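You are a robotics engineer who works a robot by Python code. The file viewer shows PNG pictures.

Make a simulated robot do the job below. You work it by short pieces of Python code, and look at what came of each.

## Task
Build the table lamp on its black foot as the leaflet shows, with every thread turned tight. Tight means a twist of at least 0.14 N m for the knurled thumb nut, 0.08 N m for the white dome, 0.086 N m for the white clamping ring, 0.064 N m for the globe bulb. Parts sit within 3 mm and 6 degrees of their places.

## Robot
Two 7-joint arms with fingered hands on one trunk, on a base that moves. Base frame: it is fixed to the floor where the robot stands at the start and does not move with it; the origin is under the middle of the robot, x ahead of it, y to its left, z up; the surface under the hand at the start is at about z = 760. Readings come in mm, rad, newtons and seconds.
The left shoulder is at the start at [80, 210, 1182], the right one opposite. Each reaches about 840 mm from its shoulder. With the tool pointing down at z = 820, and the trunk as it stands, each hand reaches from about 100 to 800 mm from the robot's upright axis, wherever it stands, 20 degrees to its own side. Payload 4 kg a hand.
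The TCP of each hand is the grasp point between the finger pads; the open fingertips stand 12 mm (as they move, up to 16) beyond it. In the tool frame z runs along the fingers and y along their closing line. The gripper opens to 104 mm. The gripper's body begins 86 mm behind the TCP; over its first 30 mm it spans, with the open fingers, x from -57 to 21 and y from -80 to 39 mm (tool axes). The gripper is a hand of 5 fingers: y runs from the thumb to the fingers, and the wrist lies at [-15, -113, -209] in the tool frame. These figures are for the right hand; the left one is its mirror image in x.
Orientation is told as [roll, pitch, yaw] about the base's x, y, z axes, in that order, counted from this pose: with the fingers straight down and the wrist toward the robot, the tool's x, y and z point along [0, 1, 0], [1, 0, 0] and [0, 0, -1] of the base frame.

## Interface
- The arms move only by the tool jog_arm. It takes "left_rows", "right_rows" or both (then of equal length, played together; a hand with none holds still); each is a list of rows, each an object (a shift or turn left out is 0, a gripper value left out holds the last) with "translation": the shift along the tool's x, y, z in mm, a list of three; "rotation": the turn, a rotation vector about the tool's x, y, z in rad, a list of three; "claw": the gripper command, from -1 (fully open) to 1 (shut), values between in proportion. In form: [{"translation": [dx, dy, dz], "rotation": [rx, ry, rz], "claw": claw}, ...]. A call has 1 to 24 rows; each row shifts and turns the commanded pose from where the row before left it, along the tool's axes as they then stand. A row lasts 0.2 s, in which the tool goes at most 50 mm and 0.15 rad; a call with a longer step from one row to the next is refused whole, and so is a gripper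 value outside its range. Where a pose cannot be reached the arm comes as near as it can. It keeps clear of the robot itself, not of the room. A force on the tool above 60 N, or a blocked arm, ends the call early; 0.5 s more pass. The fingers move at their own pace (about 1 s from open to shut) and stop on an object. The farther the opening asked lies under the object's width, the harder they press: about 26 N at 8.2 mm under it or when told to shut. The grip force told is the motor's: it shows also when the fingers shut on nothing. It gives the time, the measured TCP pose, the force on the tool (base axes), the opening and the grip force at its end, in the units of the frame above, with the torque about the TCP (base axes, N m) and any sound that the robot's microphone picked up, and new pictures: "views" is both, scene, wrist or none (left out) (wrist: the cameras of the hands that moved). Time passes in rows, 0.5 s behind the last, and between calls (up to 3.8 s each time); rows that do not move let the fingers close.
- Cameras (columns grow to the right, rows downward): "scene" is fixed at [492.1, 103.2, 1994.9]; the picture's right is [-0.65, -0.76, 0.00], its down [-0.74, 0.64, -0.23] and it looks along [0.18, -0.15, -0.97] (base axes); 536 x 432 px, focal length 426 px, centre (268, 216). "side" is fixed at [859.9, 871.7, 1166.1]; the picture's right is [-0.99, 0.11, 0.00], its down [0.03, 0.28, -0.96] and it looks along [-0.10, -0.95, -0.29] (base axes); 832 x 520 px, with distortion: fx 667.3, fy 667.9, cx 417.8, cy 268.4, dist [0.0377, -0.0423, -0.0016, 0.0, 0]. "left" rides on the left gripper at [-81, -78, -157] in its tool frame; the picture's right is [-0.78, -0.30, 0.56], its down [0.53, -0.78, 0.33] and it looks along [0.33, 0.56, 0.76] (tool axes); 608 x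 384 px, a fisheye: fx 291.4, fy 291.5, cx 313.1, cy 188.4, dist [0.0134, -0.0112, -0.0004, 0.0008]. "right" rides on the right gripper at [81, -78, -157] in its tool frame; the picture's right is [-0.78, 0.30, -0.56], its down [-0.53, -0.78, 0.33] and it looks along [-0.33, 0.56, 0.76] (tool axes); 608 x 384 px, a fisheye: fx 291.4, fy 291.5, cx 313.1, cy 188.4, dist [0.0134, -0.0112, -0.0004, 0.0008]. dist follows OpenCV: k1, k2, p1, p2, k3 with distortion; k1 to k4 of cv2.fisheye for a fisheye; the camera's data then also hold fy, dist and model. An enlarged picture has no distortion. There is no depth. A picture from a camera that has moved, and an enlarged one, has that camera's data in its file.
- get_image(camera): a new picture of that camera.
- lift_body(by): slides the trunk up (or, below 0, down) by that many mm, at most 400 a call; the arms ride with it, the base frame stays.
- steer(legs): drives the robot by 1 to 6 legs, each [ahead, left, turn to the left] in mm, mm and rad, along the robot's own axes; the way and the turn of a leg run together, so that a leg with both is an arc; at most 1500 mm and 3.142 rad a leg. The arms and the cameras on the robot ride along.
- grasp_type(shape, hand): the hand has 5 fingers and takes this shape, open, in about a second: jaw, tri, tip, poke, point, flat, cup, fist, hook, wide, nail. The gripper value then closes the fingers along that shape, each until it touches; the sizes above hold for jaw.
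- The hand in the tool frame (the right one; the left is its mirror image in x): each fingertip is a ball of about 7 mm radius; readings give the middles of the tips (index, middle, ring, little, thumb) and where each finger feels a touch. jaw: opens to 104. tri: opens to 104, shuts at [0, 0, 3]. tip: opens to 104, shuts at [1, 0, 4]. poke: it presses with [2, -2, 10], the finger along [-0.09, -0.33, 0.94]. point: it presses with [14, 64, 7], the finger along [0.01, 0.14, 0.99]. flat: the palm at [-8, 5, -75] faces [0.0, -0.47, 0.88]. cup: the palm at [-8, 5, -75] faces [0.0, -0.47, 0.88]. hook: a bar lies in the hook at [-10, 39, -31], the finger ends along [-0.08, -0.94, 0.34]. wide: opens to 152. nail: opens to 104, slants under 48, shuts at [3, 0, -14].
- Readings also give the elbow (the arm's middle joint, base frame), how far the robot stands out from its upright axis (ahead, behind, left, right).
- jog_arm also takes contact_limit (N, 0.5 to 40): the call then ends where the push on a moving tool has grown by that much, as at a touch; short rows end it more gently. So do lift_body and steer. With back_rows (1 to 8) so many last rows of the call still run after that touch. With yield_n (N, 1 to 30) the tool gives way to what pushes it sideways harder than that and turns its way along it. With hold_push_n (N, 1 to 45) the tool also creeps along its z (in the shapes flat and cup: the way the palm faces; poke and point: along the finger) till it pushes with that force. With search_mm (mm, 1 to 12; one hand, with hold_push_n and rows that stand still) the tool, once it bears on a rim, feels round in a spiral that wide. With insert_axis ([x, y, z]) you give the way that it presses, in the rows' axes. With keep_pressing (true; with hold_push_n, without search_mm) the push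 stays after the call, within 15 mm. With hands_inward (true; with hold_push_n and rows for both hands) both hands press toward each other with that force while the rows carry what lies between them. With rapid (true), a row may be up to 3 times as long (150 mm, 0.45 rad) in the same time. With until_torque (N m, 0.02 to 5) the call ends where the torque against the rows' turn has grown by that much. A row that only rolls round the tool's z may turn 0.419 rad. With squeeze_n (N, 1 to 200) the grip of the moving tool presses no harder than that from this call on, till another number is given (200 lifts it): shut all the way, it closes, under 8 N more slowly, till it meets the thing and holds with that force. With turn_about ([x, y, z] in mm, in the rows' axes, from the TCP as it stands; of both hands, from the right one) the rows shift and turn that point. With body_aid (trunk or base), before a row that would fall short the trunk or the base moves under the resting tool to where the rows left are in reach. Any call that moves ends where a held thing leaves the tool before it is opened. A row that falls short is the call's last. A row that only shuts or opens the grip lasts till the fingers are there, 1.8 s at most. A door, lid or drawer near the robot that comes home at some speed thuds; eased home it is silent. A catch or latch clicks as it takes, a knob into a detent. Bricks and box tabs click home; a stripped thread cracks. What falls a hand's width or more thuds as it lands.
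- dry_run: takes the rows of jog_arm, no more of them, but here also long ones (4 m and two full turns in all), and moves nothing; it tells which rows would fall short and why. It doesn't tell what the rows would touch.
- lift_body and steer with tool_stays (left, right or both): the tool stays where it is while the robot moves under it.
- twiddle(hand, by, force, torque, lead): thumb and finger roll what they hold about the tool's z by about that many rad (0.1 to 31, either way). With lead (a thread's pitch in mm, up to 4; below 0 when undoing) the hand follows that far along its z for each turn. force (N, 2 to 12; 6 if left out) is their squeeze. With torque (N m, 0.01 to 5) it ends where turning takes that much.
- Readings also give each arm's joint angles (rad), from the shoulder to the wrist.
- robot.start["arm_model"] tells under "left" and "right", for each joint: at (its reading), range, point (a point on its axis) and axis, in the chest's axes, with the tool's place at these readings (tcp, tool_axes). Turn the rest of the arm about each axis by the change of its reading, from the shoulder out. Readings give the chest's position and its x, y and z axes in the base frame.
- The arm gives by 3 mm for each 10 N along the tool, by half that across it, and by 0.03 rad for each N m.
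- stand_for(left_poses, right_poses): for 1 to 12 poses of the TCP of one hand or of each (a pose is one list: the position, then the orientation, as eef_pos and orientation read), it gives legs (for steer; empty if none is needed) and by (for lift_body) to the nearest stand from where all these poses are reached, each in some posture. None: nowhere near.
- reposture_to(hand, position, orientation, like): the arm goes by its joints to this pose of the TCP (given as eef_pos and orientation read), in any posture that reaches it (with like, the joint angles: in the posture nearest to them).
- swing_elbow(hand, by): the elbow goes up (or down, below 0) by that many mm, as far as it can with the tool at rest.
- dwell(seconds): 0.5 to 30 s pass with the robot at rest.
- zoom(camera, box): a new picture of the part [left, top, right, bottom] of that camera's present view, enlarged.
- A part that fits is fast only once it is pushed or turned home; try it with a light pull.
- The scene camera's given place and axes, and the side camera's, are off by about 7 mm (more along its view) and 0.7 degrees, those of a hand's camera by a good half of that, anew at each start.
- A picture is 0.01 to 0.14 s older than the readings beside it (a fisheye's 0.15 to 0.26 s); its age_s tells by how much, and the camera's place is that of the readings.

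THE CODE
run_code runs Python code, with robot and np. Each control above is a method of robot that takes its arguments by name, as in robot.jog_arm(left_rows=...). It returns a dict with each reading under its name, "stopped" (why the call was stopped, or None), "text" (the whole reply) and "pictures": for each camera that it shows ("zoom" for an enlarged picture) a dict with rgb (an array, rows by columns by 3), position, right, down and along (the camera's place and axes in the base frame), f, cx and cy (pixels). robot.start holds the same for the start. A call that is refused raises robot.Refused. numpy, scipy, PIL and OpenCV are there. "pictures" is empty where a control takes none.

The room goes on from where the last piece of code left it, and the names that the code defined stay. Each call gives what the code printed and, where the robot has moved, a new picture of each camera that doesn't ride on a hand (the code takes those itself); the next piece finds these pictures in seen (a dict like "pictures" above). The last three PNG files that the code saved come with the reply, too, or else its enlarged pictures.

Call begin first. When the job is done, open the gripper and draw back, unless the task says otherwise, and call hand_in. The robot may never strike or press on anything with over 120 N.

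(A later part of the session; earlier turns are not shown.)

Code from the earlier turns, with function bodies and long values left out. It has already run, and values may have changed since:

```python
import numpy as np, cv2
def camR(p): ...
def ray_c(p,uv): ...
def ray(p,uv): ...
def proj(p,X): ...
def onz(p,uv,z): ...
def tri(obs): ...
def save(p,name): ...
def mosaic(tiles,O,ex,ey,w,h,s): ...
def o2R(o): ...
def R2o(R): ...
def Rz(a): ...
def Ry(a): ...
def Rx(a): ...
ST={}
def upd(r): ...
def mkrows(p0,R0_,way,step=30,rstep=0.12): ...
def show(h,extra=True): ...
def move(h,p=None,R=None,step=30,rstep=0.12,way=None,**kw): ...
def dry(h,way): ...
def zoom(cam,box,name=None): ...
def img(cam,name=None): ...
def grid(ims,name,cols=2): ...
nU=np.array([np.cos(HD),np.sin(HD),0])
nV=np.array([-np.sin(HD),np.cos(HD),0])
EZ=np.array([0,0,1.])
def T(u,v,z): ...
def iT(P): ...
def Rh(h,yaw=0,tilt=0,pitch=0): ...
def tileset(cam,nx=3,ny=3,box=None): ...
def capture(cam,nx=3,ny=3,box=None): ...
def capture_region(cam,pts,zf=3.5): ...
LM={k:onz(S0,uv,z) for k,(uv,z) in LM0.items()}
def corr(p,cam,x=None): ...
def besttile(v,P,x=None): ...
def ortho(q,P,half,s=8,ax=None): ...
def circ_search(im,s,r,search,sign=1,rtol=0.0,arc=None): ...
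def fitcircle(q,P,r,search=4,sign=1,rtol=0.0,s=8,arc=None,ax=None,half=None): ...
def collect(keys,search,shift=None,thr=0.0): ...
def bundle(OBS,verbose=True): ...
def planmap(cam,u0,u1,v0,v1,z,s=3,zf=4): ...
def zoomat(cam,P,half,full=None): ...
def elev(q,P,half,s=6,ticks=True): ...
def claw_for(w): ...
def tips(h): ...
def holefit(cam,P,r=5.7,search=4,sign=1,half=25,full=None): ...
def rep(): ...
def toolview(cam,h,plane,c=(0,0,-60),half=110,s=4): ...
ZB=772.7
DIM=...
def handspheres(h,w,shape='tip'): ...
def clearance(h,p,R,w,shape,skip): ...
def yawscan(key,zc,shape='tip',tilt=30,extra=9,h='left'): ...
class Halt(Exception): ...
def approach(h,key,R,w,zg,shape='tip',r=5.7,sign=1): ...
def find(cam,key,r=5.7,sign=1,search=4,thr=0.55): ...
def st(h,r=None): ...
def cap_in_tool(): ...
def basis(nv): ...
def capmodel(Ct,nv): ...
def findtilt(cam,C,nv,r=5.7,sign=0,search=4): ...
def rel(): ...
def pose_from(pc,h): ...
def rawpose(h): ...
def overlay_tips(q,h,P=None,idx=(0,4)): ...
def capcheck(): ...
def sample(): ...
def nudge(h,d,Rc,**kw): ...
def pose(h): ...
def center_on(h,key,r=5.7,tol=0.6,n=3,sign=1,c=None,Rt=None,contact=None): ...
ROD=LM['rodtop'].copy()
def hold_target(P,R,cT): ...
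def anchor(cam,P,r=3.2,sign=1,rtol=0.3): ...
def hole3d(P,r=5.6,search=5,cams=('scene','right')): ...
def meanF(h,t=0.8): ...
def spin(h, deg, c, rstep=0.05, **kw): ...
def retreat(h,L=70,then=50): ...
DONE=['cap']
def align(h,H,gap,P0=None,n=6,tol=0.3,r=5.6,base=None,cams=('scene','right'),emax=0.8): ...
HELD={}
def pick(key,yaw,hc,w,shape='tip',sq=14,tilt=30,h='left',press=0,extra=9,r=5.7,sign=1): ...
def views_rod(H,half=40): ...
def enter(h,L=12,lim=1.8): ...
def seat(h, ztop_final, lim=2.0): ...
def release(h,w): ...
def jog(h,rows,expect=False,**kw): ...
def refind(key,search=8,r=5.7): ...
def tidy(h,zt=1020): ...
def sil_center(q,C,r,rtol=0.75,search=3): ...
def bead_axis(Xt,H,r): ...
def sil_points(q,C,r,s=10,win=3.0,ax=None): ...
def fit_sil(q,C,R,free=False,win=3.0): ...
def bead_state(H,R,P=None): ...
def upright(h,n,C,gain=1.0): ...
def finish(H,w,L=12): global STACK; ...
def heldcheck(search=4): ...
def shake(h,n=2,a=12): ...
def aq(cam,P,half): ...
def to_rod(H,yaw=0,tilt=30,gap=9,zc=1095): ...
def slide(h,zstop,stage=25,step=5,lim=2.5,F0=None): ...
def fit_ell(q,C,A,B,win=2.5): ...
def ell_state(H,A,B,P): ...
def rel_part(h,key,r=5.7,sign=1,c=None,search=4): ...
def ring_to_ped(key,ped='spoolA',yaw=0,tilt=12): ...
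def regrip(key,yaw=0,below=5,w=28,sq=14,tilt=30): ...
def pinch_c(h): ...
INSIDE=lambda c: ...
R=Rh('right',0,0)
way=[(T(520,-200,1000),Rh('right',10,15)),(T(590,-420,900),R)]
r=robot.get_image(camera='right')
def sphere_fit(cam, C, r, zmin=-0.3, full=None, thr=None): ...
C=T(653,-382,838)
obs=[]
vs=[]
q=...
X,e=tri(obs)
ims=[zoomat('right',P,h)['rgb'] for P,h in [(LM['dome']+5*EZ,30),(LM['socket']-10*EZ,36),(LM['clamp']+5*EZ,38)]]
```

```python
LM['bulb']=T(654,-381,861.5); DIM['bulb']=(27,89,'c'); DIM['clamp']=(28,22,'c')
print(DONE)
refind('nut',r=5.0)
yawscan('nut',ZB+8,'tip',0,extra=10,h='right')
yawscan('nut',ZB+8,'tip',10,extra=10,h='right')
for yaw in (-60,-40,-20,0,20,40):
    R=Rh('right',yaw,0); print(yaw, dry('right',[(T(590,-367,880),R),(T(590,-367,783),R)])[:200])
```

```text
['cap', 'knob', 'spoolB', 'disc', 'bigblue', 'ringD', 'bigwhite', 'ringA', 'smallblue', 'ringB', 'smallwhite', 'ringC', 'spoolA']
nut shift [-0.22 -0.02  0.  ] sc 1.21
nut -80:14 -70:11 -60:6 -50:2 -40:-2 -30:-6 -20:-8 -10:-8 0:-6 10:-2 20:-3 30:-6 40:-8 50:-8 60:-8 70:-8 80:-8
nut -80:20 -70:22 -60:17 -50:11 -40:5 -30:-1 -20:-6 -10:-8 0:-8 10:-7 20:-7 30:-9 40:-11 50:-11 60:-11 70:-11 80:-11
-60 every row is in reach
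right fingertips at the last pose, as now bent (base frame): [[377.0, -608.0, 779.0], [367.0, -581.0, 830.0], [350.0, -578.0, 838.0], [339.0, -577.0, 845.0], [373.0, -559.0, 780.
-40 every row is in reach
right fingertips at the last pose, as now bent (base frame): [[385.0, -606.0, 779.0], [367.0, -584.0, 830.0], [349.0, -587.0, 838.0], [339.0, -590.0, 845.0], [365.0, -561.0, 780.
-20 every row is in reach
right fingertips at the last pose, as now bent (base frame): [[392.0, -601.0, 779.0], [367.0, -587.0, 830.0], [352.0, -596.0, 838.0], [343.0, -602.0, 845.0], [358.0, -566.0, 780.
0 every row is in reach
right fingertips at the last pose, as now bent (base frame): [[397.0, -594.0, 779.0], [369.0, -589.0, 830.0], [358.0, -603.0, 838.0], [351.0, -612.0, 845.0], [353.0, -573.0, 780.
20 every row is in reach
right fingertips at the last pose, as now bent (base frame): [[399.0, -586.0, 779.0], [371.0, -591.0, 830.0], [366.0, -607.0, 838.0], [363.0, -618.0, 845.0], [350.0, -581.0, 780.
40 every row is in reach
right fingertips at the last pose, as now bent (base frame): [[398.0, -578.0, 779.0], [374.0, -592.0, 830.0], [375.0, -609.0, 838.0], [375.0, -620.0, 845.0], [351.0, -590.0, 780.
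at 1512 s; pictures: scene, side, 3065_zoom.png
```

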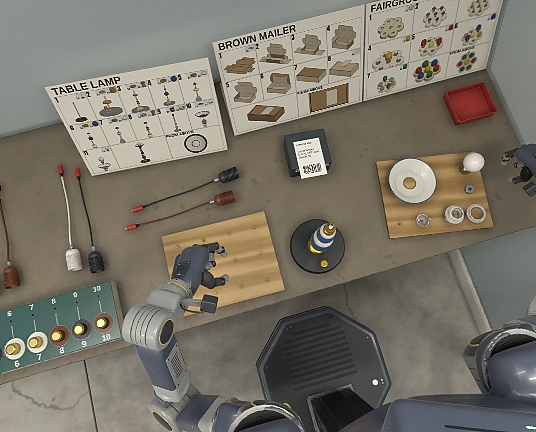

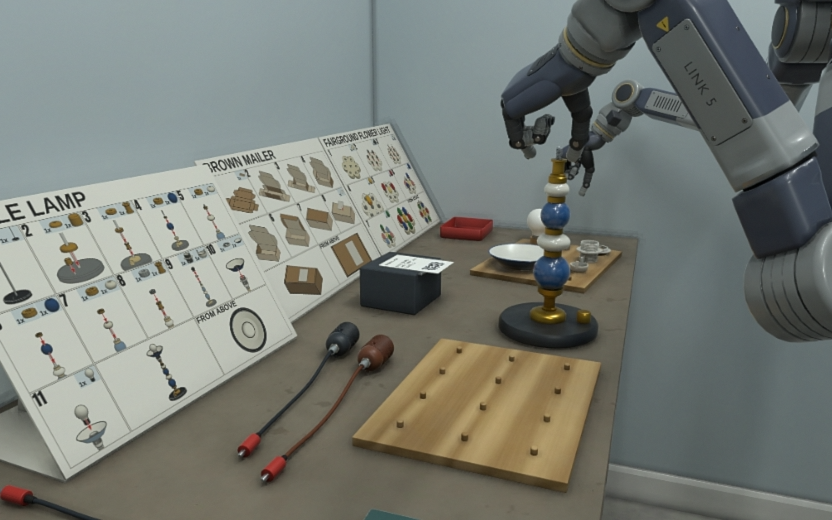

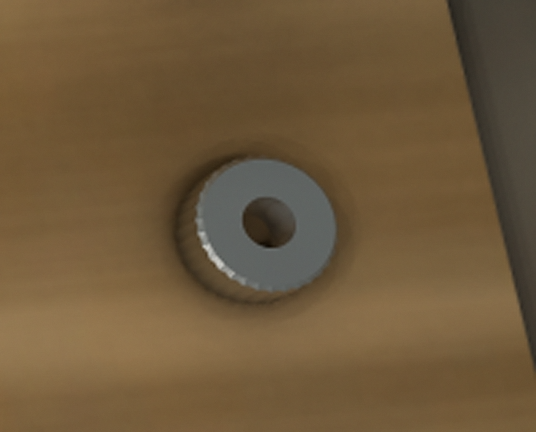

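```python
R=Rh('right',-80,0); print(dry('right',[(T(590,-367,900),R),(T(590,-367,783),R)])[:100])
r=upd(robot.lift_body(by=180)); print(r['stopped']); st('right'); st('left')
upd(robot.grasp_type(shape='nail',hand='right'))
jog('right',[{'claw':claw_for(36)}],squeeze_n=200); st('right')
R=Rh('right',40,0)
way=[(T(560,-100,1130),Rh('right',20,0)),(T(548,121,1130),R)]
print(dry('right',way)[:200])
move('right',way=way,step=30); print(ST['right_joint angles'],iT(ST['right_elbow']))
for yaw in (-60,-40,-20,0,80,100,120,140):
    print(yaw,dry('right',[(T(548,121,1065),R)]+[(T(548,121,1065),Rh('right',y,0)) for y in np.linspace(40,yaw,6)[1:]])[:150].replace('\n',' | '))
print([ (j['range']) for j in robot.start['arm_model']['right']['joints']] if 'joints' in robot.start['arm_model']['right'] else robot.start['arm_model']['right'])
```

```text
every row is in reach
right fingertips at the last pose, as now bent (base frame): [[369.0, -607.0, 
None
right pos [ 350.6 -634.2 1079.1] ori [ 0.003  0.002 -0.443] F [0.7, 0.5, 0.0] T [0.0, 0.0, -0.02] open 32.4 gf 0.1
   tips [0.7, 23.9, 3.9] [-8.0, -3.0, -46.7] [-0.6, -25.2, 3.2] touch None meanF None
left pos [ 633.9  116.9 1258.3] ori [-0.519 -0.005 -0.623] F [0.8, 0.2, 0.4] T [0.01, -0.04, -0.01] open 35.5 gf 0.0
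   tips [0.1, 25.6, 3.9] [8.4, -4.1, -46.4] [0.5, -25.4, 2.6] touch None meanF None
right pos [ 351.7 -632.6 1082.1] ori [ 0.003  0.001 -0.443] F [0.7, -0.5, -0.1] T [0.04, -0.02, 0.01] open 36.8 gf 0.1
   tips [1.6, 25.5, -14.1] [-9.4, -3.5, -46.5] [1.9, -25.3, -15.4] touch None meanF [-0.05, 0.08, -0.02]
every row is in reach
right fingertips at the last pose, as now bent (base frame): [[570.0, -119.0, 1142.0], [546.0, -137.0, 1175.0], [545.0, -153.0, 1184.0], [548.0, -164.0, 1190.0], [521.0, -132.0, 
[0.691, 0.705, -1.292, 2.014, 0.618, -1.452, 0.251] [ 337.25496926 -184.81229859 1178.6       ]
-60 every row is in reach | right fingertips at the last pose, as now bent (base frame): [[551.0, -152.0, 1080.0], [537.0, -125.0, 1113.0], [521.0, -121.0, 
-40 every row is in reach | right fingertips at the last pose, as now bent (base frame): [[559.0, -149.0, 1080.0], [537.0, -128.0, 1113.0], [520.0, -130.0, 
-20 every row is in reach | right fingertips at the last pose, as now bent (base frame): [[566.0, -144.0, 1080.0], [538.0, -131.0, 1113.0], [523.0, -139.0, 
0 every row is in reach | right fingertips at the last pose, as now bent (base frame): [[570.0, -136.0, 1080.0], [540.0, -134.0, 1113.0], [529.0, -146.0, 
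80 every row is in reach | right fingertips at the last pose, as now bent (base frame): [[559.0, -106.0, 1080.0], [552.0, -135.0, 1113.0], [562.0, -148.0, 
100 every row is in reach | right fingertips at the last pose, as now bent (base frame): [[551.0, -103.0, 1080.0], [554.0, -133.0, 1113.0], [568.0, -142.0, 
120 every row is in reach | right fingertips at the last pose, as now bent (base frame): [[543.0, -103.0, 1080.0], [556.0, -130.0, 1113.0], [572.0, -133.0, 
140 every row is in reach | right fingertips at the last pose, as now bent (base frame): [[534.0, -105.0, 1080.0], [556.0, -126.0, 1113.0], [573.0, -124.0, 
{'at': [0.99972, 0.77336, -0.7292, 2.25217, 0.7175, -2.01254, 0.33999], 'range': [[-1.8675, 1.8675], [-1.15192, 2.16421], [-2.56563, 2.56563], [0.03491, 2.56563], [-2.86234, 2.86234], [-2.00713, 2.00713], [-3.00197, 3.00197]], 'point': [[76.8, -209.4, 70.4], [77.0, -209.4, 0.4], [111.1, -262.3, -63.9], [173.9, -384.0, -224.4], [197.6, -344.9, -137.7], [283.1, -283.3, 37.0], [325.5, -283.3, -18.7]], 'axis': [[0.0025, -0.0005, -1.0], [-0.8413, -0.5406, -0.0019], [0.3794, -0.588, -0.7144], [-0.3708, -0.804, 0.4648], [0.4194, 0.3015, 0.8562], [0.2654, -0.9428, 0.202], [0.6054, -0.0001, -0.7959]], 'slides': [False, False, False, False, False, False, False], 'tcp': [397.6, -268.4, -171.7], 'tool_axes': [[0.0, 1.0, -0.0001], [1.0, 0.0, 0.0046], [0.0046, -0.0001, -1.0]]}
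at 1524 s; pictures: scene, side
```

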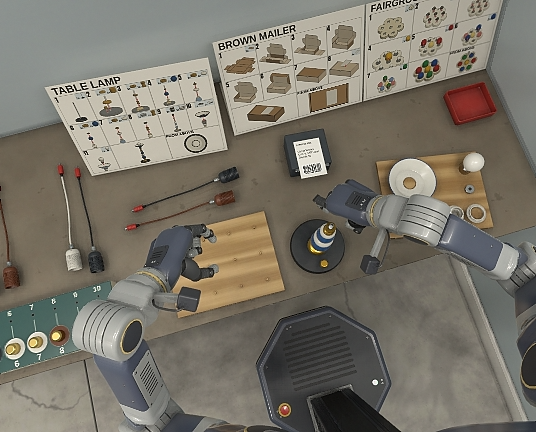

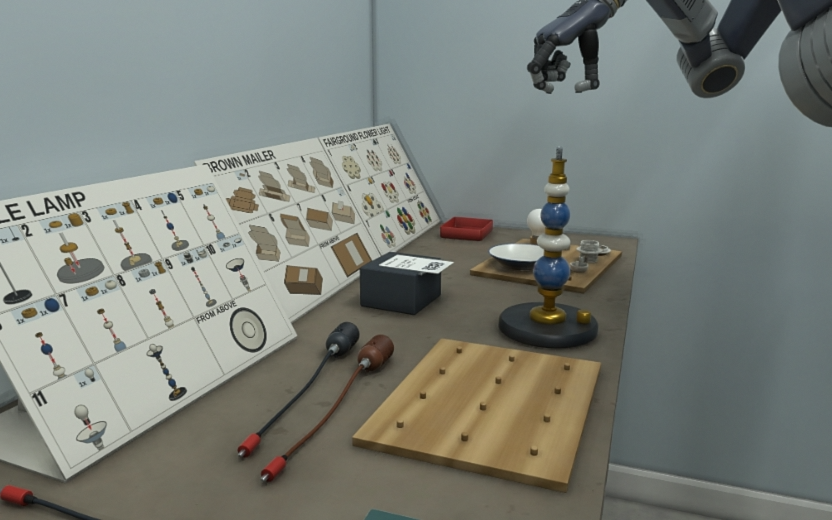

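```python
move('right',T(548,121,1100),Rh('right',8,0),step=15)
ims=[]
for shape,w in [('nail',36),('nail',24),('tip',24)]:
    if ST['right_shape']!=shape: upd(robot.grasp_type(shape=shape,hand='right'))
    jog('right',[{'claw':claw_for(w)}]); st('right')
    p,Rc=pose('right'); print(iT(p)); P=p.copy(); P[2]=1105
    ims.append(elev(zoomat('side',P,60),P,50,6))
grid(ims,'z1.png',3)
save(zoomat('scene',ROD,60),'z2.png')
```

```text
right pos [ 546.9 -127.5 1101.8] ori [ 0.    -0.005 -0.302] F [0.1, 0.4, 0.9] T [0.04, 0.01, 0.01] open 36.8 gf 0.0
   tips [1.6, 25.5, -14.1] [-9.4, -3.5, -46.5] [1.9, -25.3, -15.4] touch None meanF [-0.09, -0.72, -0.09]
[ 548.85848525  120.20875657 1101.41410882]
right pos [ 547.  -127.3 1101.5] ori [ 0.    -0.005 -0.302] F [0.3, -0.2, -0.1] T [0.01, 0.04, -0.02] open 23.2 gf 0.1
   tips [3.2, 18.4, -14.2] [-7.2, -2.6, -47.7] [3.0, -18.5, -15.0] touch None meanF [-0.04, -0.06, 0.0]
[ 548.90995186  120.39027267 1101.07409324]
right pos [ 547.  -127.3 1101.5] ori [ 0.    -0.005 -0.302] F [0.5, 0.1, 0.3] T [-0.02, -0.04, 0.02] open 21.1 gf 0.0
   tips [0.9, 14.0, 2.8] [-9.0, -4.0, -48.5] [-0.3, -17.2, 1.9] touch None meanF [0.28, 0.22, 0.16]
[ 548.91382286  120.39454545 1101.07442012]
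at 1530 s; pictures: scene, side, z1.png, z2.png
```

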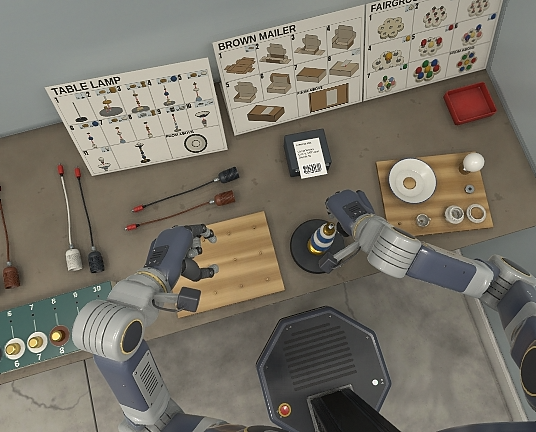

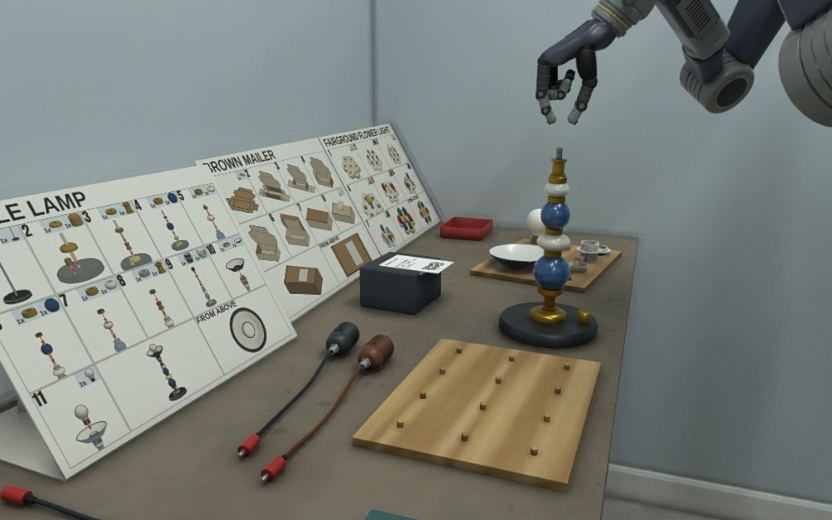

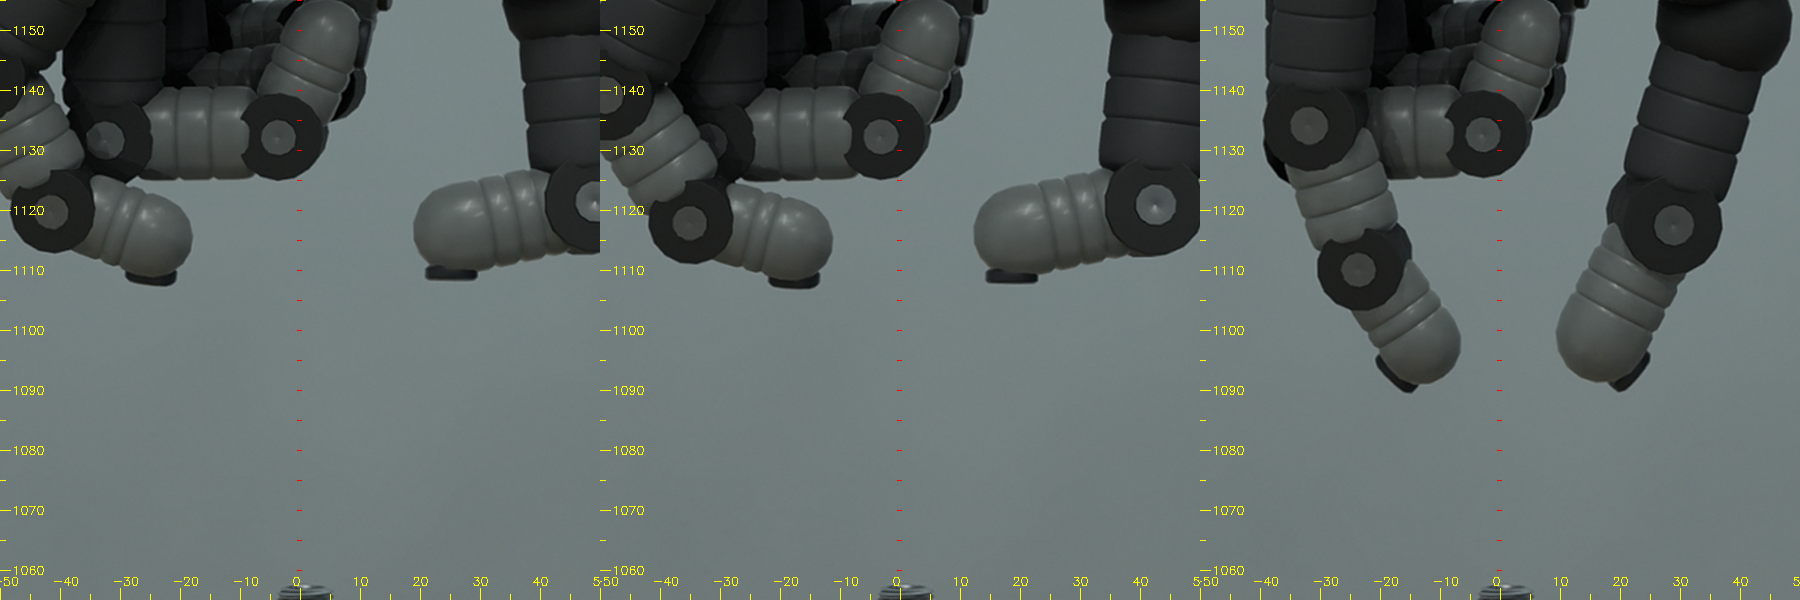

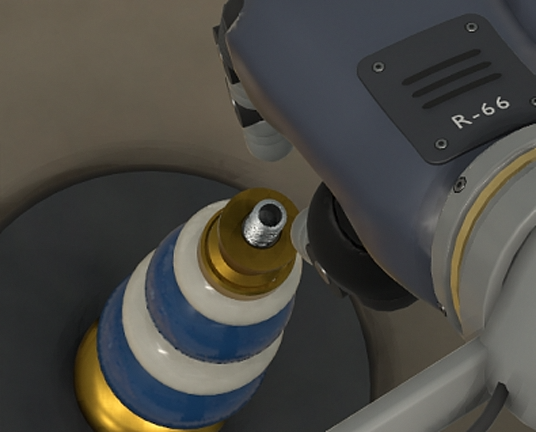

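```python
def pinch_c(h):
    if ST[h+'_shape']=='nail': return np.array([2.4 if h=='right' else -2.4,0,-14.6])
    return np.array([0.1,0,3.7]) if h=='left' else np.array([0.3,-0.6,3.3])
move('right',way=[(T(548,100,1130),Rh('right',8,0)),(T(570,-200,1130),Rh('right',-20,0)),(T(580,-367,1110),Rh('right',-50,0))],step=35)
r=upd(robot.lift_body(by=-180)); print(r['stopped']); st('right')
upd(robot.grasp_type(shape='nail',hand='right')); jog('right',[{'claw':claw_for(36)}],squeeze_n=200)
R=Rh('right',-80,0); c=pinch_c('right'); pg=np.r_[LM['nut'][:2],ZB+8.5]-R@c
print(dry('right',[(pg+130*EZ,R),(pg-3*EZ,R)])[:60])
move('right',pg+130*EZ-5*nU,R,step=25); print(ST['right_joint angles'],iT(ST['right_elbow']))
move('right',pg+70*EZ-5*nU,R,step=15,contact_limit=3)
center_on('right','nut',r=5.0,sign=0,n=0)
r=robot.get_image(camera='right'); save(r['pictures']['right'],'r.png')
save(zoomat('side',T(610,-367,830),90),'z1.png'); save(zoomat('scene',T(610,-367,830),90),'z2.png')
```

```text
None
right pos [ 364.3 -580.9  930.2] ori [-0.005  0.005 -1.315] F [0.6, 0.4, 0.3] T [0.03, 0.0, -0.03] open 23.1 gf 0.0
   tips [0.3, 19.2, 2.9] [-9.6, -2.8, -46.4] [0.8, -19.4, 3.0] touch None meanF None
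every row is in reach
right fingertips at the last pose, as 
[1.134, 0.719, -0.915, 1.461, -0.024, -1.635, 1.133] [ 267.8829974  -226.58225814  998.1       ]
  err uv [6.67 2.53] top above pinch -68.9
at 1544 s; pictures: scene, side, r.png, z1.png, z2.png
```

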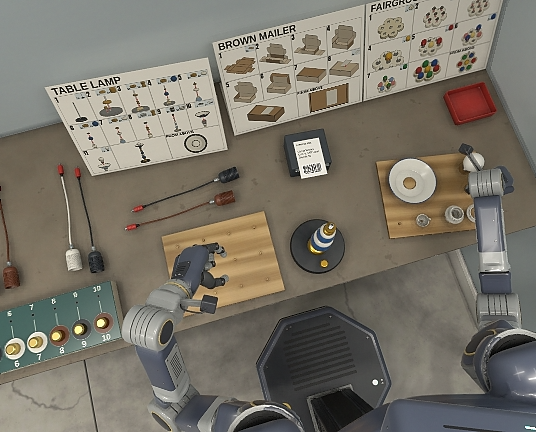

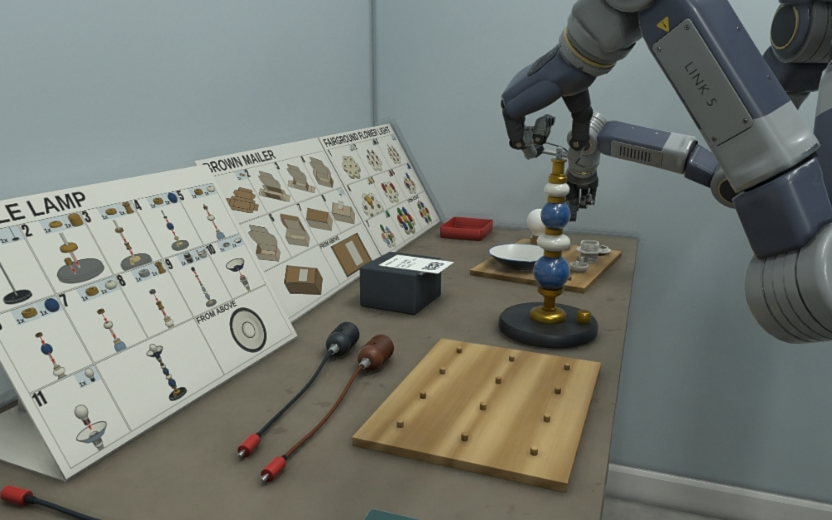

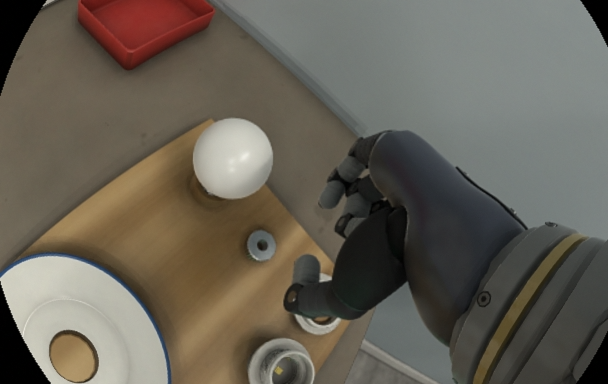

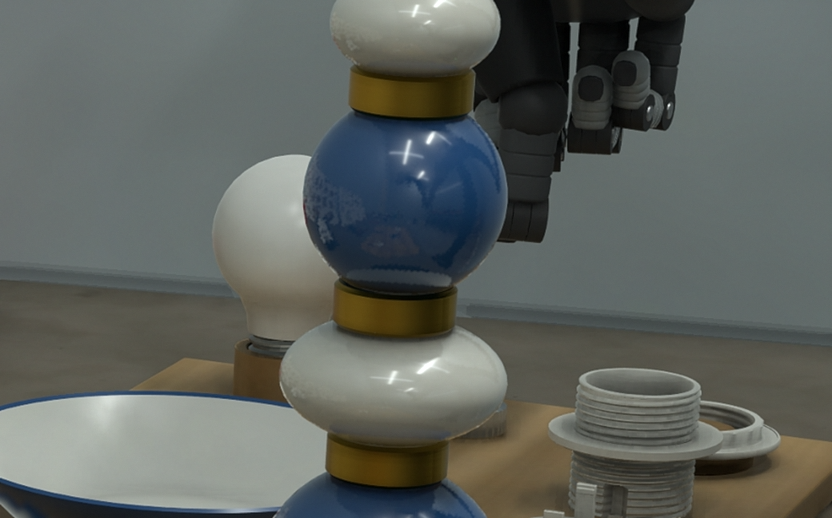

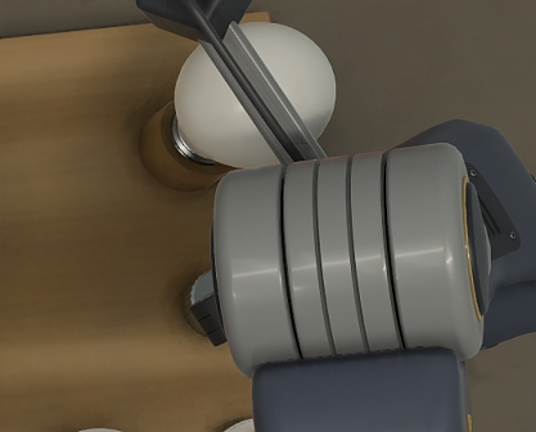

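```python
move('right',pg+20*EZ,R,step=6,contact_limit=2.5)
center_on('right','nut',r=5.0,sign=0,n=2,tol=0.9,contact=2.5)
p,Rc=pose('right'); move('right',np.r_[p[:2],pg[2]+4],step=4,contact_limit=2.5)
center_on('right','nut',r=5.0,sign=0,n=3,tol=0.6,contact=2.5)
st('right'); full=img('right'); p,Rc=pose_from(full,'right')
q=zoomat('right',LM['nut'],40,full); im=q['rgb'].copy()
for t in [ST['right_tips'][0],ST['right_tips'][4]] if 'right_tips' in ST else []:
    uv=proj(q,p+Rc@np.array(t)); cv2.circle(im,(int(uv[0]),int(uv[1])),3,(255,0,0),-1)
save(im,'z1.png'); print([k for k in ST if k.startswith('right')])
```

```text
err uv [1.33 2.2 ] top above pinch -18.6
  err uv [ 0.33 -0.6 ] top above pinch -19.4
  err uv [ 0.35 -1.08] top above pinch -2.8
  err uv [-0.61 -1.53] top above pinch -2.6
  err uv [-0.65 -0.74] top above pinch -3.6
  err uv [0.07 0.52] top above pinch -2.7
right pos [ 371.2 -586.2  770.5] ori [ 0.    -0.002 -1.836] F [0.6, -0.4, -0.8] T [0.0, 0.02, -0.03] open 35.3 gf 0.0
   tips [1.6, 25.2, -14.9] [-9.6, -2.8, -46.4] [0.7, -26.1, -15.1] touch None meanF None
['right_eef_pos', 'right_orientation', 'right_ft_force', 'right_ft_torque', 'right_opening', 'right_gripper_force', 'right_shape', 'right_fingertips', 'right_joint angles', 'right_elbow', "right joints allow a turn about the tool's z of"]
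at 1550 s; pictures: scene, side, z1.png
```

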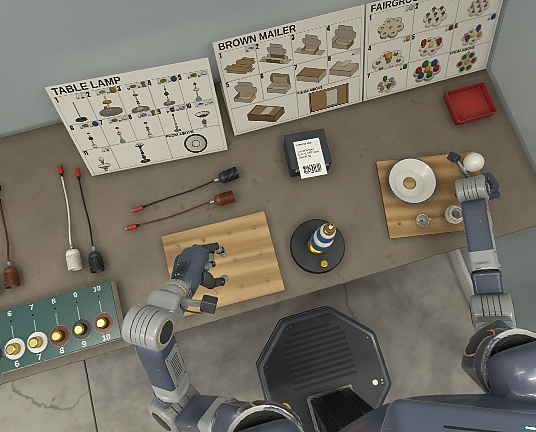

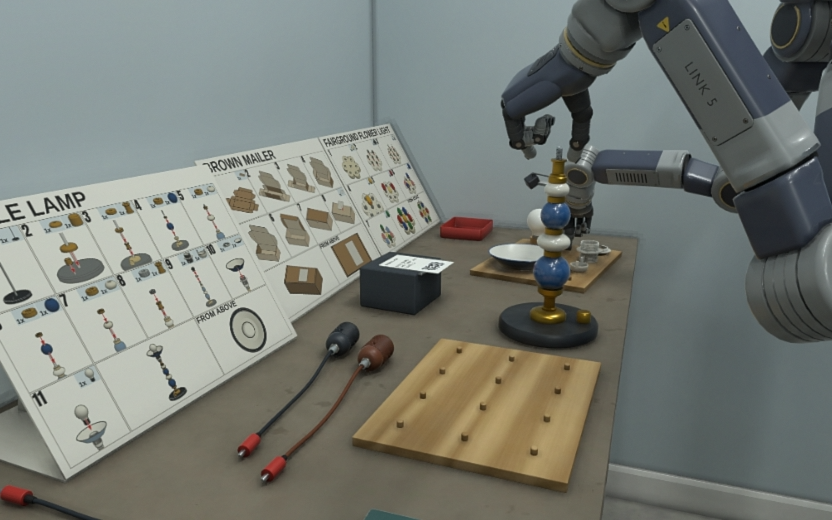

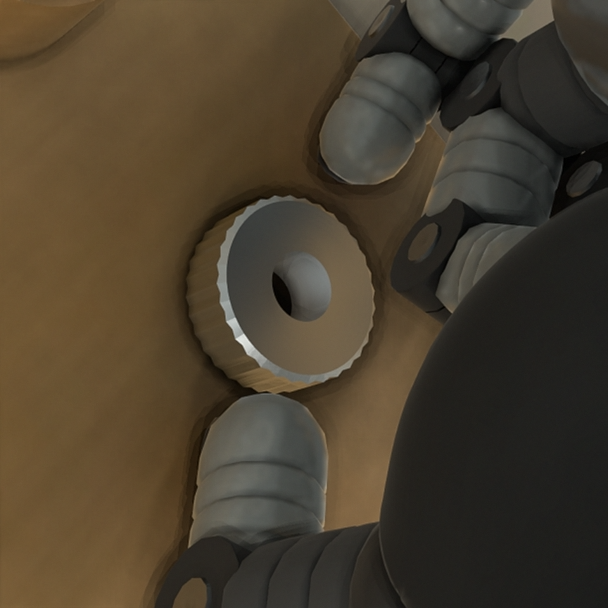

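```python
h='right'
rr=jog(h,[{'translation':[0,0,0.8]}]*10,contact_limit=2,expect=True); st(h,rr)
rr=jog(h,[{}]*3,hold_push_n=3,expect=True); st(h,rr)
e,Rc,ct=rel_part(h,'nut',5.0,0); print(iT(e).round(2))
rr=jog(h,[{'claw':1}],squeeze_n=5,hold_push_n=3,expect=True); st(h,rr)
e,Rc,ct=rel_part(h,'nut',5.0,0); print(iT(e).round(2),ct.round(2))
HELD.update(key='nut',c=ct,n=Rc.T@EZ,r=5.0,h=h,w=26)
rr=jog(h,[{'claw':1}],squeeze_n=10); st(h,rr); heldcheck()
rr=jog(h,[{'translation':[0,0,-2]}]*7); st(h,rr); heldcheck(); print(meanF(h))
```

```text
STOPPED: stopped in row 10 (right hand): the force on the tool changed by as mu
right pos [ 369.9 -585.9  765.1] ori [ 0.    -0.002 -1.838] F [0.3, -0.1, -0.3] T [0.03, 0.01, 0.01] open 36.0 gf 0.0
   tips [1.6, 25.2, -14.9] [-9.6, -2.8, -46.4] [1.9, -26.4, -15.3] touch None meanF None
right pos [ 369.8 -586.   764.6] ori [ 0.    -0.003 -1.838] F [-0.4, -0.3, 3.5] T [-0.03, -0.02, -0.01] open 36.2 gf 0.0
   tips [1.6, 25.2, -14.9] [-9.6, -2.8, -46.4] [1.9, -26.4, -15.3] touch [[4.4, 20.9, -7.4], None, None, None, [1.2, -25.6, -7.0]] meanF [0.29, -0.04, 2.06]
[0.24 0.99 3.01]
right pos [ 371.  -586.4  765.2] ori [ 0.    -0.003 -1.838] F [-1.2, -2.0, 3.1] T [-0.01, -0.01, -0.01] open 27.0 gf 2.0
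   tips [3.2, 18.3, -14.3] [-8.6, -3.1, -48.1] [1.7, -21.4, -15.2] touch [[4.6, 13.5, -9.6], None, None, None, [0.8, -18.5, -11.0]] meanF None
[0.65 0.66 2.88] [  3.16  -0.52 -17.49]
right pos [ 371.8 -585.6  763.3] ori [ 0.    -0.003 -1.838] F [0.4, 0.3, 3.0] T [-0.05, -0.01, 0.01] open 22.5 gf 9.8
   tips [2.7, 16.6, -14.9] [-9.3, -3.6, -51.7] [1.9, -19.1, -14.6] touch [[3.1, 12.8, -11.7], None, None, None, [1.8, -13.9, -13.1]] meanF [-0.25, -0.71, 3.03]
   held top in tool [  2.97  -0.37 -17.49] sc 1.22 open 22.5
right pos [ 371.9 -585.3  777.2] ori [ 0.    -0.002 -1.838] F [-0.1, 0.3, -0.6] T [0.03, -0.03, -0.01] open 20.8 gf 9.7
   tips [2.0, 16.5, -14.4] [-7.7, -2.3, -59.2] [3.0, -19.6, -14.6] touch [[2.9, 13.2, -12.7], None, None, None, [2.3, -12.6, -13.2]] meanF None
   held top in tool [  4.06  -0.58 -17.49] sc 1.06 open 20.8
[-0.16 -0.05 -0.35]
at 1558 s; pictures: scene, side, 3172_zoom.png, 3175_zoom.png, 3178_zoom.png
```

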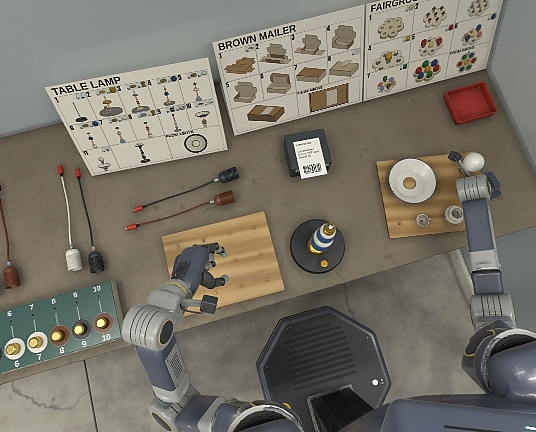

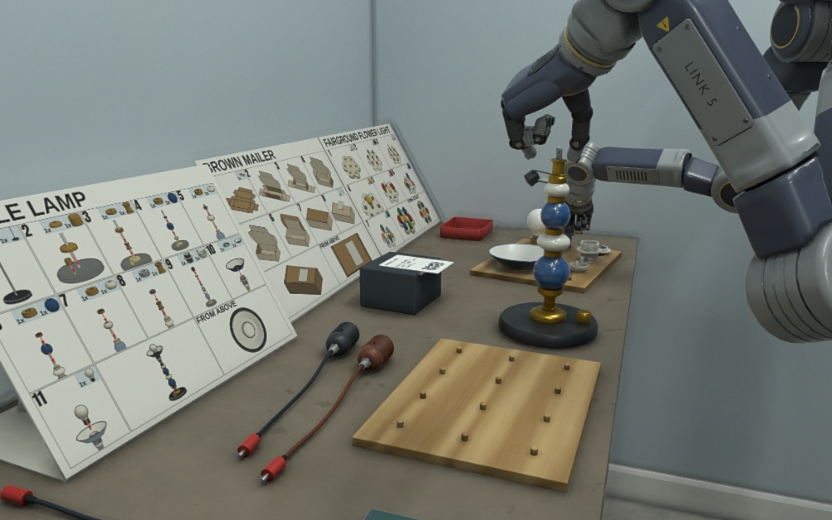

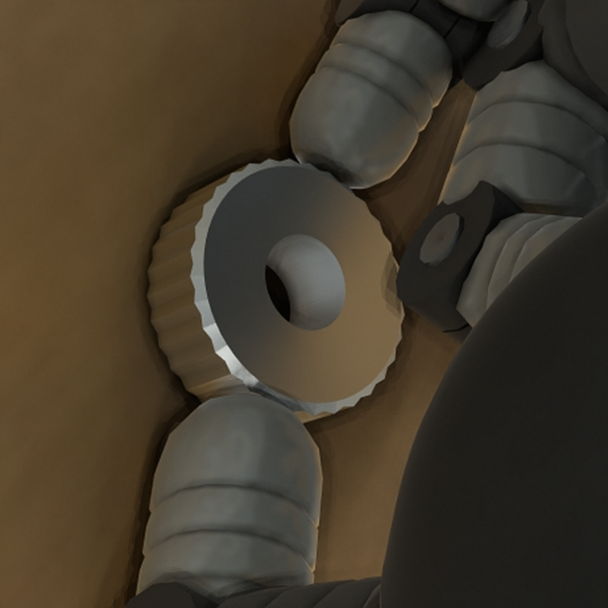

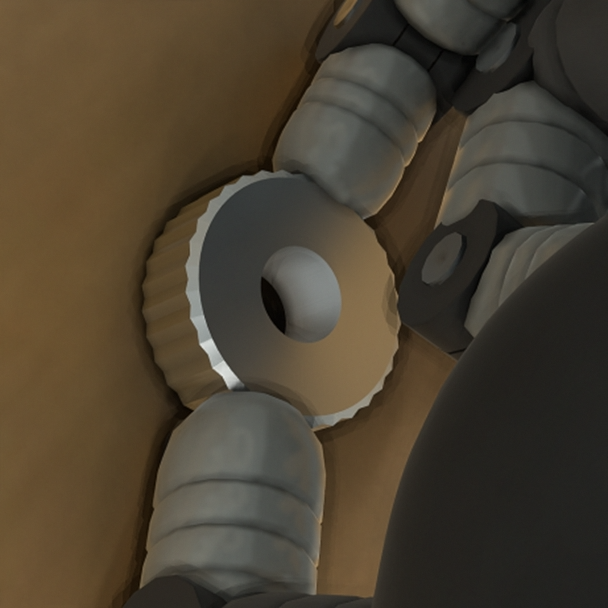

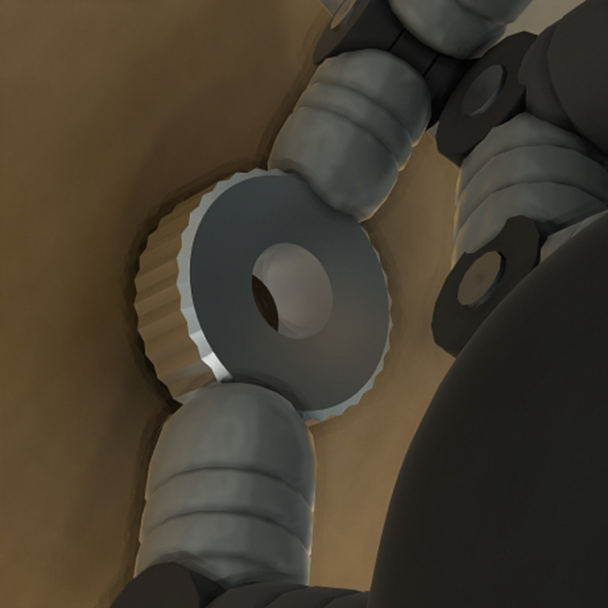

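```python
p,Rc=pose('right'); move('right',way=[(p+20*EZ-4*nU,None),(p+140*EZ-8*nU,None)],step=10); heldcheck()
r=upd(robot.lift_body(by=180)); print(r['stopped']); heldcheck(); st('right')
R=Rh('right',20,0); c=HELD['c']
way=[(T(570,-200,1110),Rh('right',-30,0)),(ROD+(10+30)*EZ-R@c-40*nV,R),(ROD+(10+25)*EZ-R@c,R)]
print(dry('right',way)[:40]); move('right',way=way,step=15,rstep=0.06)
HELD['c']=heldcheck(); print(ST['right_joint angles'],iT(ST['right_elbow']))
P=ROD+15*EZ
save(elev(zoomat('side',P,40),P,35,10),'z1.png'); save(zoomat('scene',ROD+15*EZ,40),'z2.png'); save(zoomat('right',ROD+10*EZ,50),'z3.png')
```

```text
held top in tool [  4.12  -0.92 -17.49] sc 1.28 open 20.8
None
   held top in tool [  4.12  -0.91 -17.49] sc 1.06 open 20.8
right pos [ 363.7 -580.1 1095.4] ori [ 0.    -0.002 -1.838] F [0.2, -0.4, -0.5] T [0.07, 0.0, 0.02] open 20.8 gf 9.5
   tips [2.8, 17.6, -13.9] [-7.7, -2.3, -59.2] [1.3, -19.8, -14.9] touch [[3.3, 12.9, -11.8], None, None, None, [2.6, -14.8, -12.9]] meanF None
every row is in reach
right fingertips a
   held top in tool [  4.3   -1.39 -17.49] sc 0.86 open 20.8
[0.693, 0.442, -1.365, 1.972, 0.166, -1.45, 0.475] [ 284.99927157 -143.60802624 1137.        ]
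at 1573 s; pictures: scene, side, z1.png, z2.png, z3.png
```

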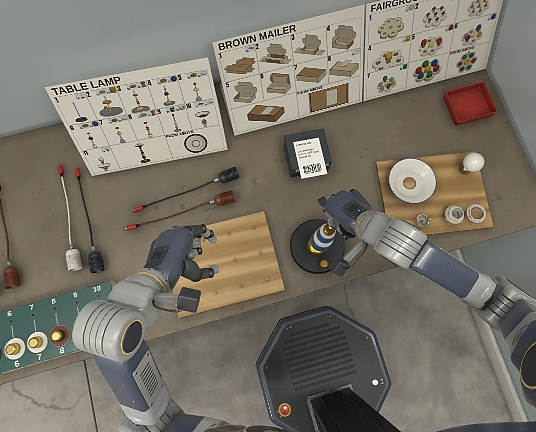

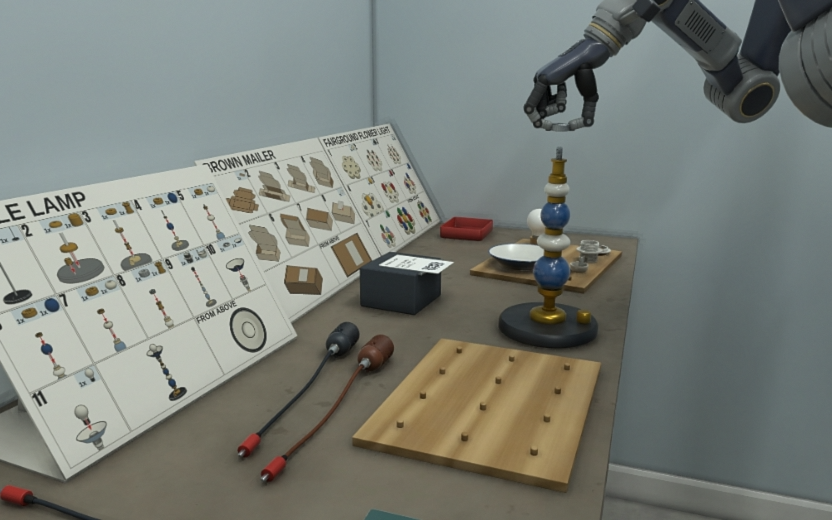

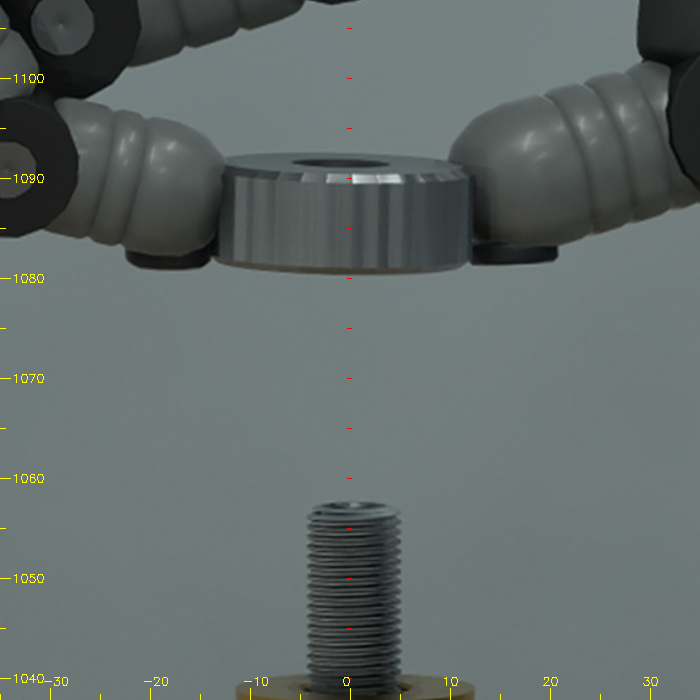

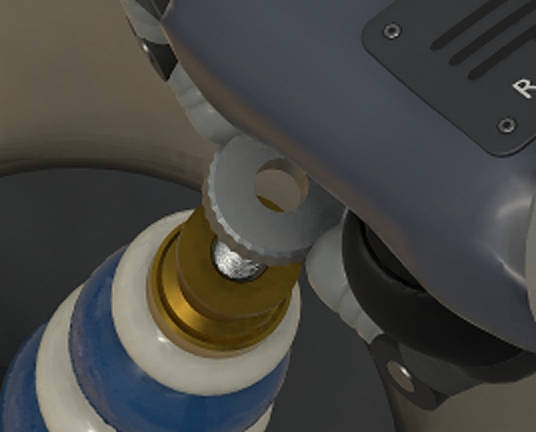

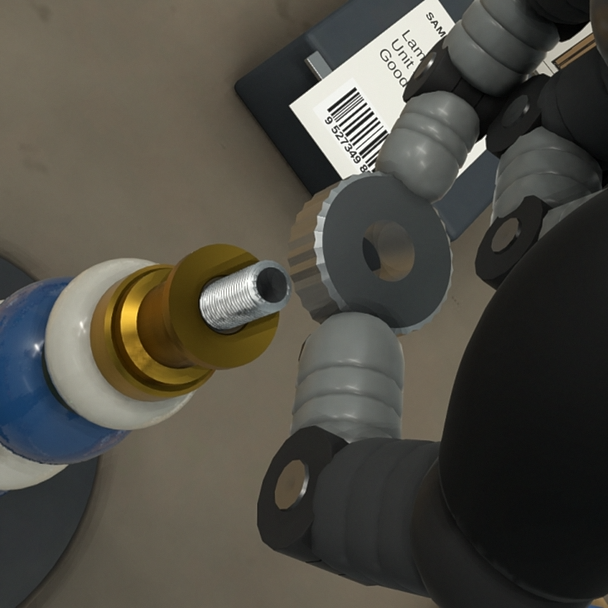

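```python
def side_elev(P,half=25,s=10,ticks=False):
    q=zoomat('side',P,half*1.15); return elev(q,P,half,s,ticks),q
def edge_z(im,P,s,x0,x1,zlo,zhi,top=True):
    # first strong horizontal edge coming from the background, for columns x0..x1 (mm)
    n=im.shape[0]; c0=(n-1)/2; g=im.astype(float).mean(2)[:,int(c0+x0*s):int(c0+x1*s)+1].mean(1)
    ys=np.arange(int(c0-(zhi-P[2])*s),int(c0-(zlo-P[2])*s)); ys=ys[(ys>1)&(ys<n-2)]
    d=np.abs(g[ys+1]-g[ys-1]); thr=max(2.0,0.3*d.max()); idx=np.where(d>thr)[0]; i=idx[0] if top else idx[-1]
    w=slice(max(i-4,0),i+5); y=(ys[w]*d[w]).sum()/d[w].sum(); return P[2]-(y-c0)/s
def nutpos(zguess,H=10.2,r=4.9):
    P=np.r_[ROD[:2],zguess-5]; im,q=side_elev(P)
    zt=edge_z(im,P,10,-3,3,zguess-3,zguess+5)-1.05+0.6
    qs=aq('scene',np.r_[ROD[:2],zt],30); X,rr,sc,vis=fitcircle(qs,np.r_[ROD[:2],zt],r,3,0,rtol=0.15,s=12)
    return X,rr,sc,vis,im
X,rr,sc,vis,im=nutpos(1092); print(iT(X-ROD).round(2),rr,sc)
_,Rc=pose('right')
d=ROD+(10.2+3)*EZ-X; move('right',pose('right')[0]+d,step=4,contact_limit=2)
for i in range(6):
    X,rr,sc,vis,im=nutpos(ROD[2]+13.2 if i==0 else X[2]+d[2]); d=ROD+(10.2+2)*EZ-X; print(iT(X-ROD).round(2),'r %.2f sc %.2f'%(rr,sc))
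    if np.linalg.norm(d[:2])<0.25 and abs(d[2])<1.0: break
    if np.linalg.norm(d[:2])<1.5: d[:2]*=0.7
    if abs(d[2])<0.7: d[2]=0
    nudge('right',d,Rc,contact_limit=2)
P=ROD+5*EZ; grid([side_elev(P,25,12,True)[0],cv2.resize(vis,(600,600))],'z1.png',2)
```

```text
[ 1.42 -0.62 34.2 ] 4.999999999999999 0.6937586052207638
[ 0.06  0.06 13.01] r 4.90 sc 1.02
at 1574 s; pictures: scene, side, z1.png
```

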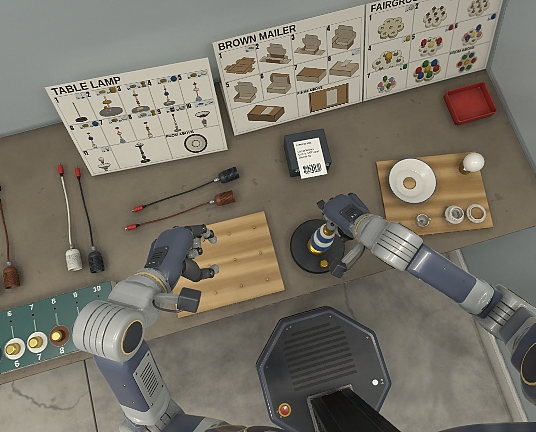

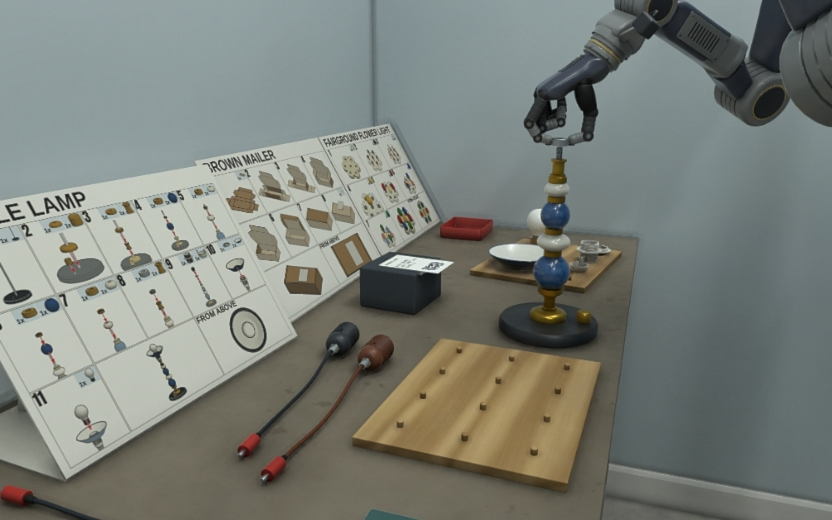

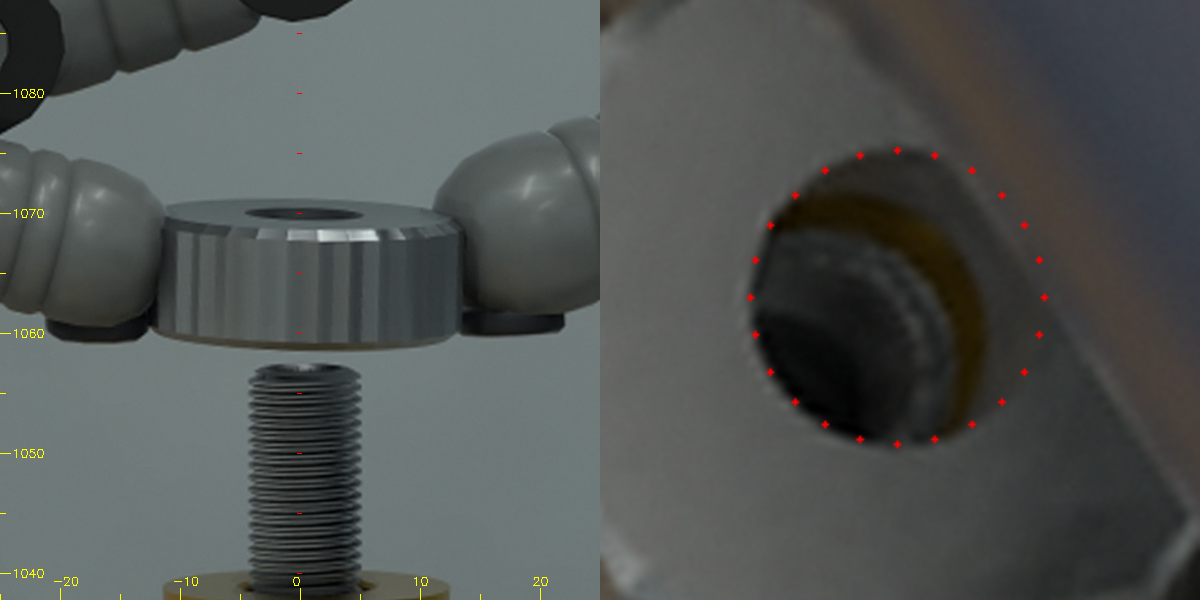

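```python
rr=jog('right',[{'translation':[0,0,0.5]}]*14,contact_limit=1.8,expect=True); st('right',rr)
print(iT(meanF('right')).round(2))
p,Rc=pose('right'); X,rr_,sc,vis,im=nutpos((p+Rc@HELD['c'])[2]); print(iT(X-ROD).round(2),sc)
P=ROD+5*EZ; grid([side_elev(P,25,12,True)[0],cv2.resize(vis,(600,600))],'z1.png',2)
```

```text
STOPPED: stopped in row 12 (right hand): the force on the tool changed by as mu
right pos [ 548.2 -131.5 1048.9] ori [-0.004  0.001 -0.101] F [-0.9, -0.1, -0.3] T [-0.03, 0.01, 0.01] open 21.1 gf 4.7
   tips [2.3, 18.0, -14.5] [-8.0, -2.6, -56.1] [2.7, -19.0, -15.3] touch [[2.5, 13.4, -14.3], None, None, None, [3.3, -12.7, -15.2]] meanF None
[-0.29 -0.07 -0.28]
[0.58 0.1  8.33] 0.9289193311233961
at 1578 s; pictures: scene, side, z1.png
```

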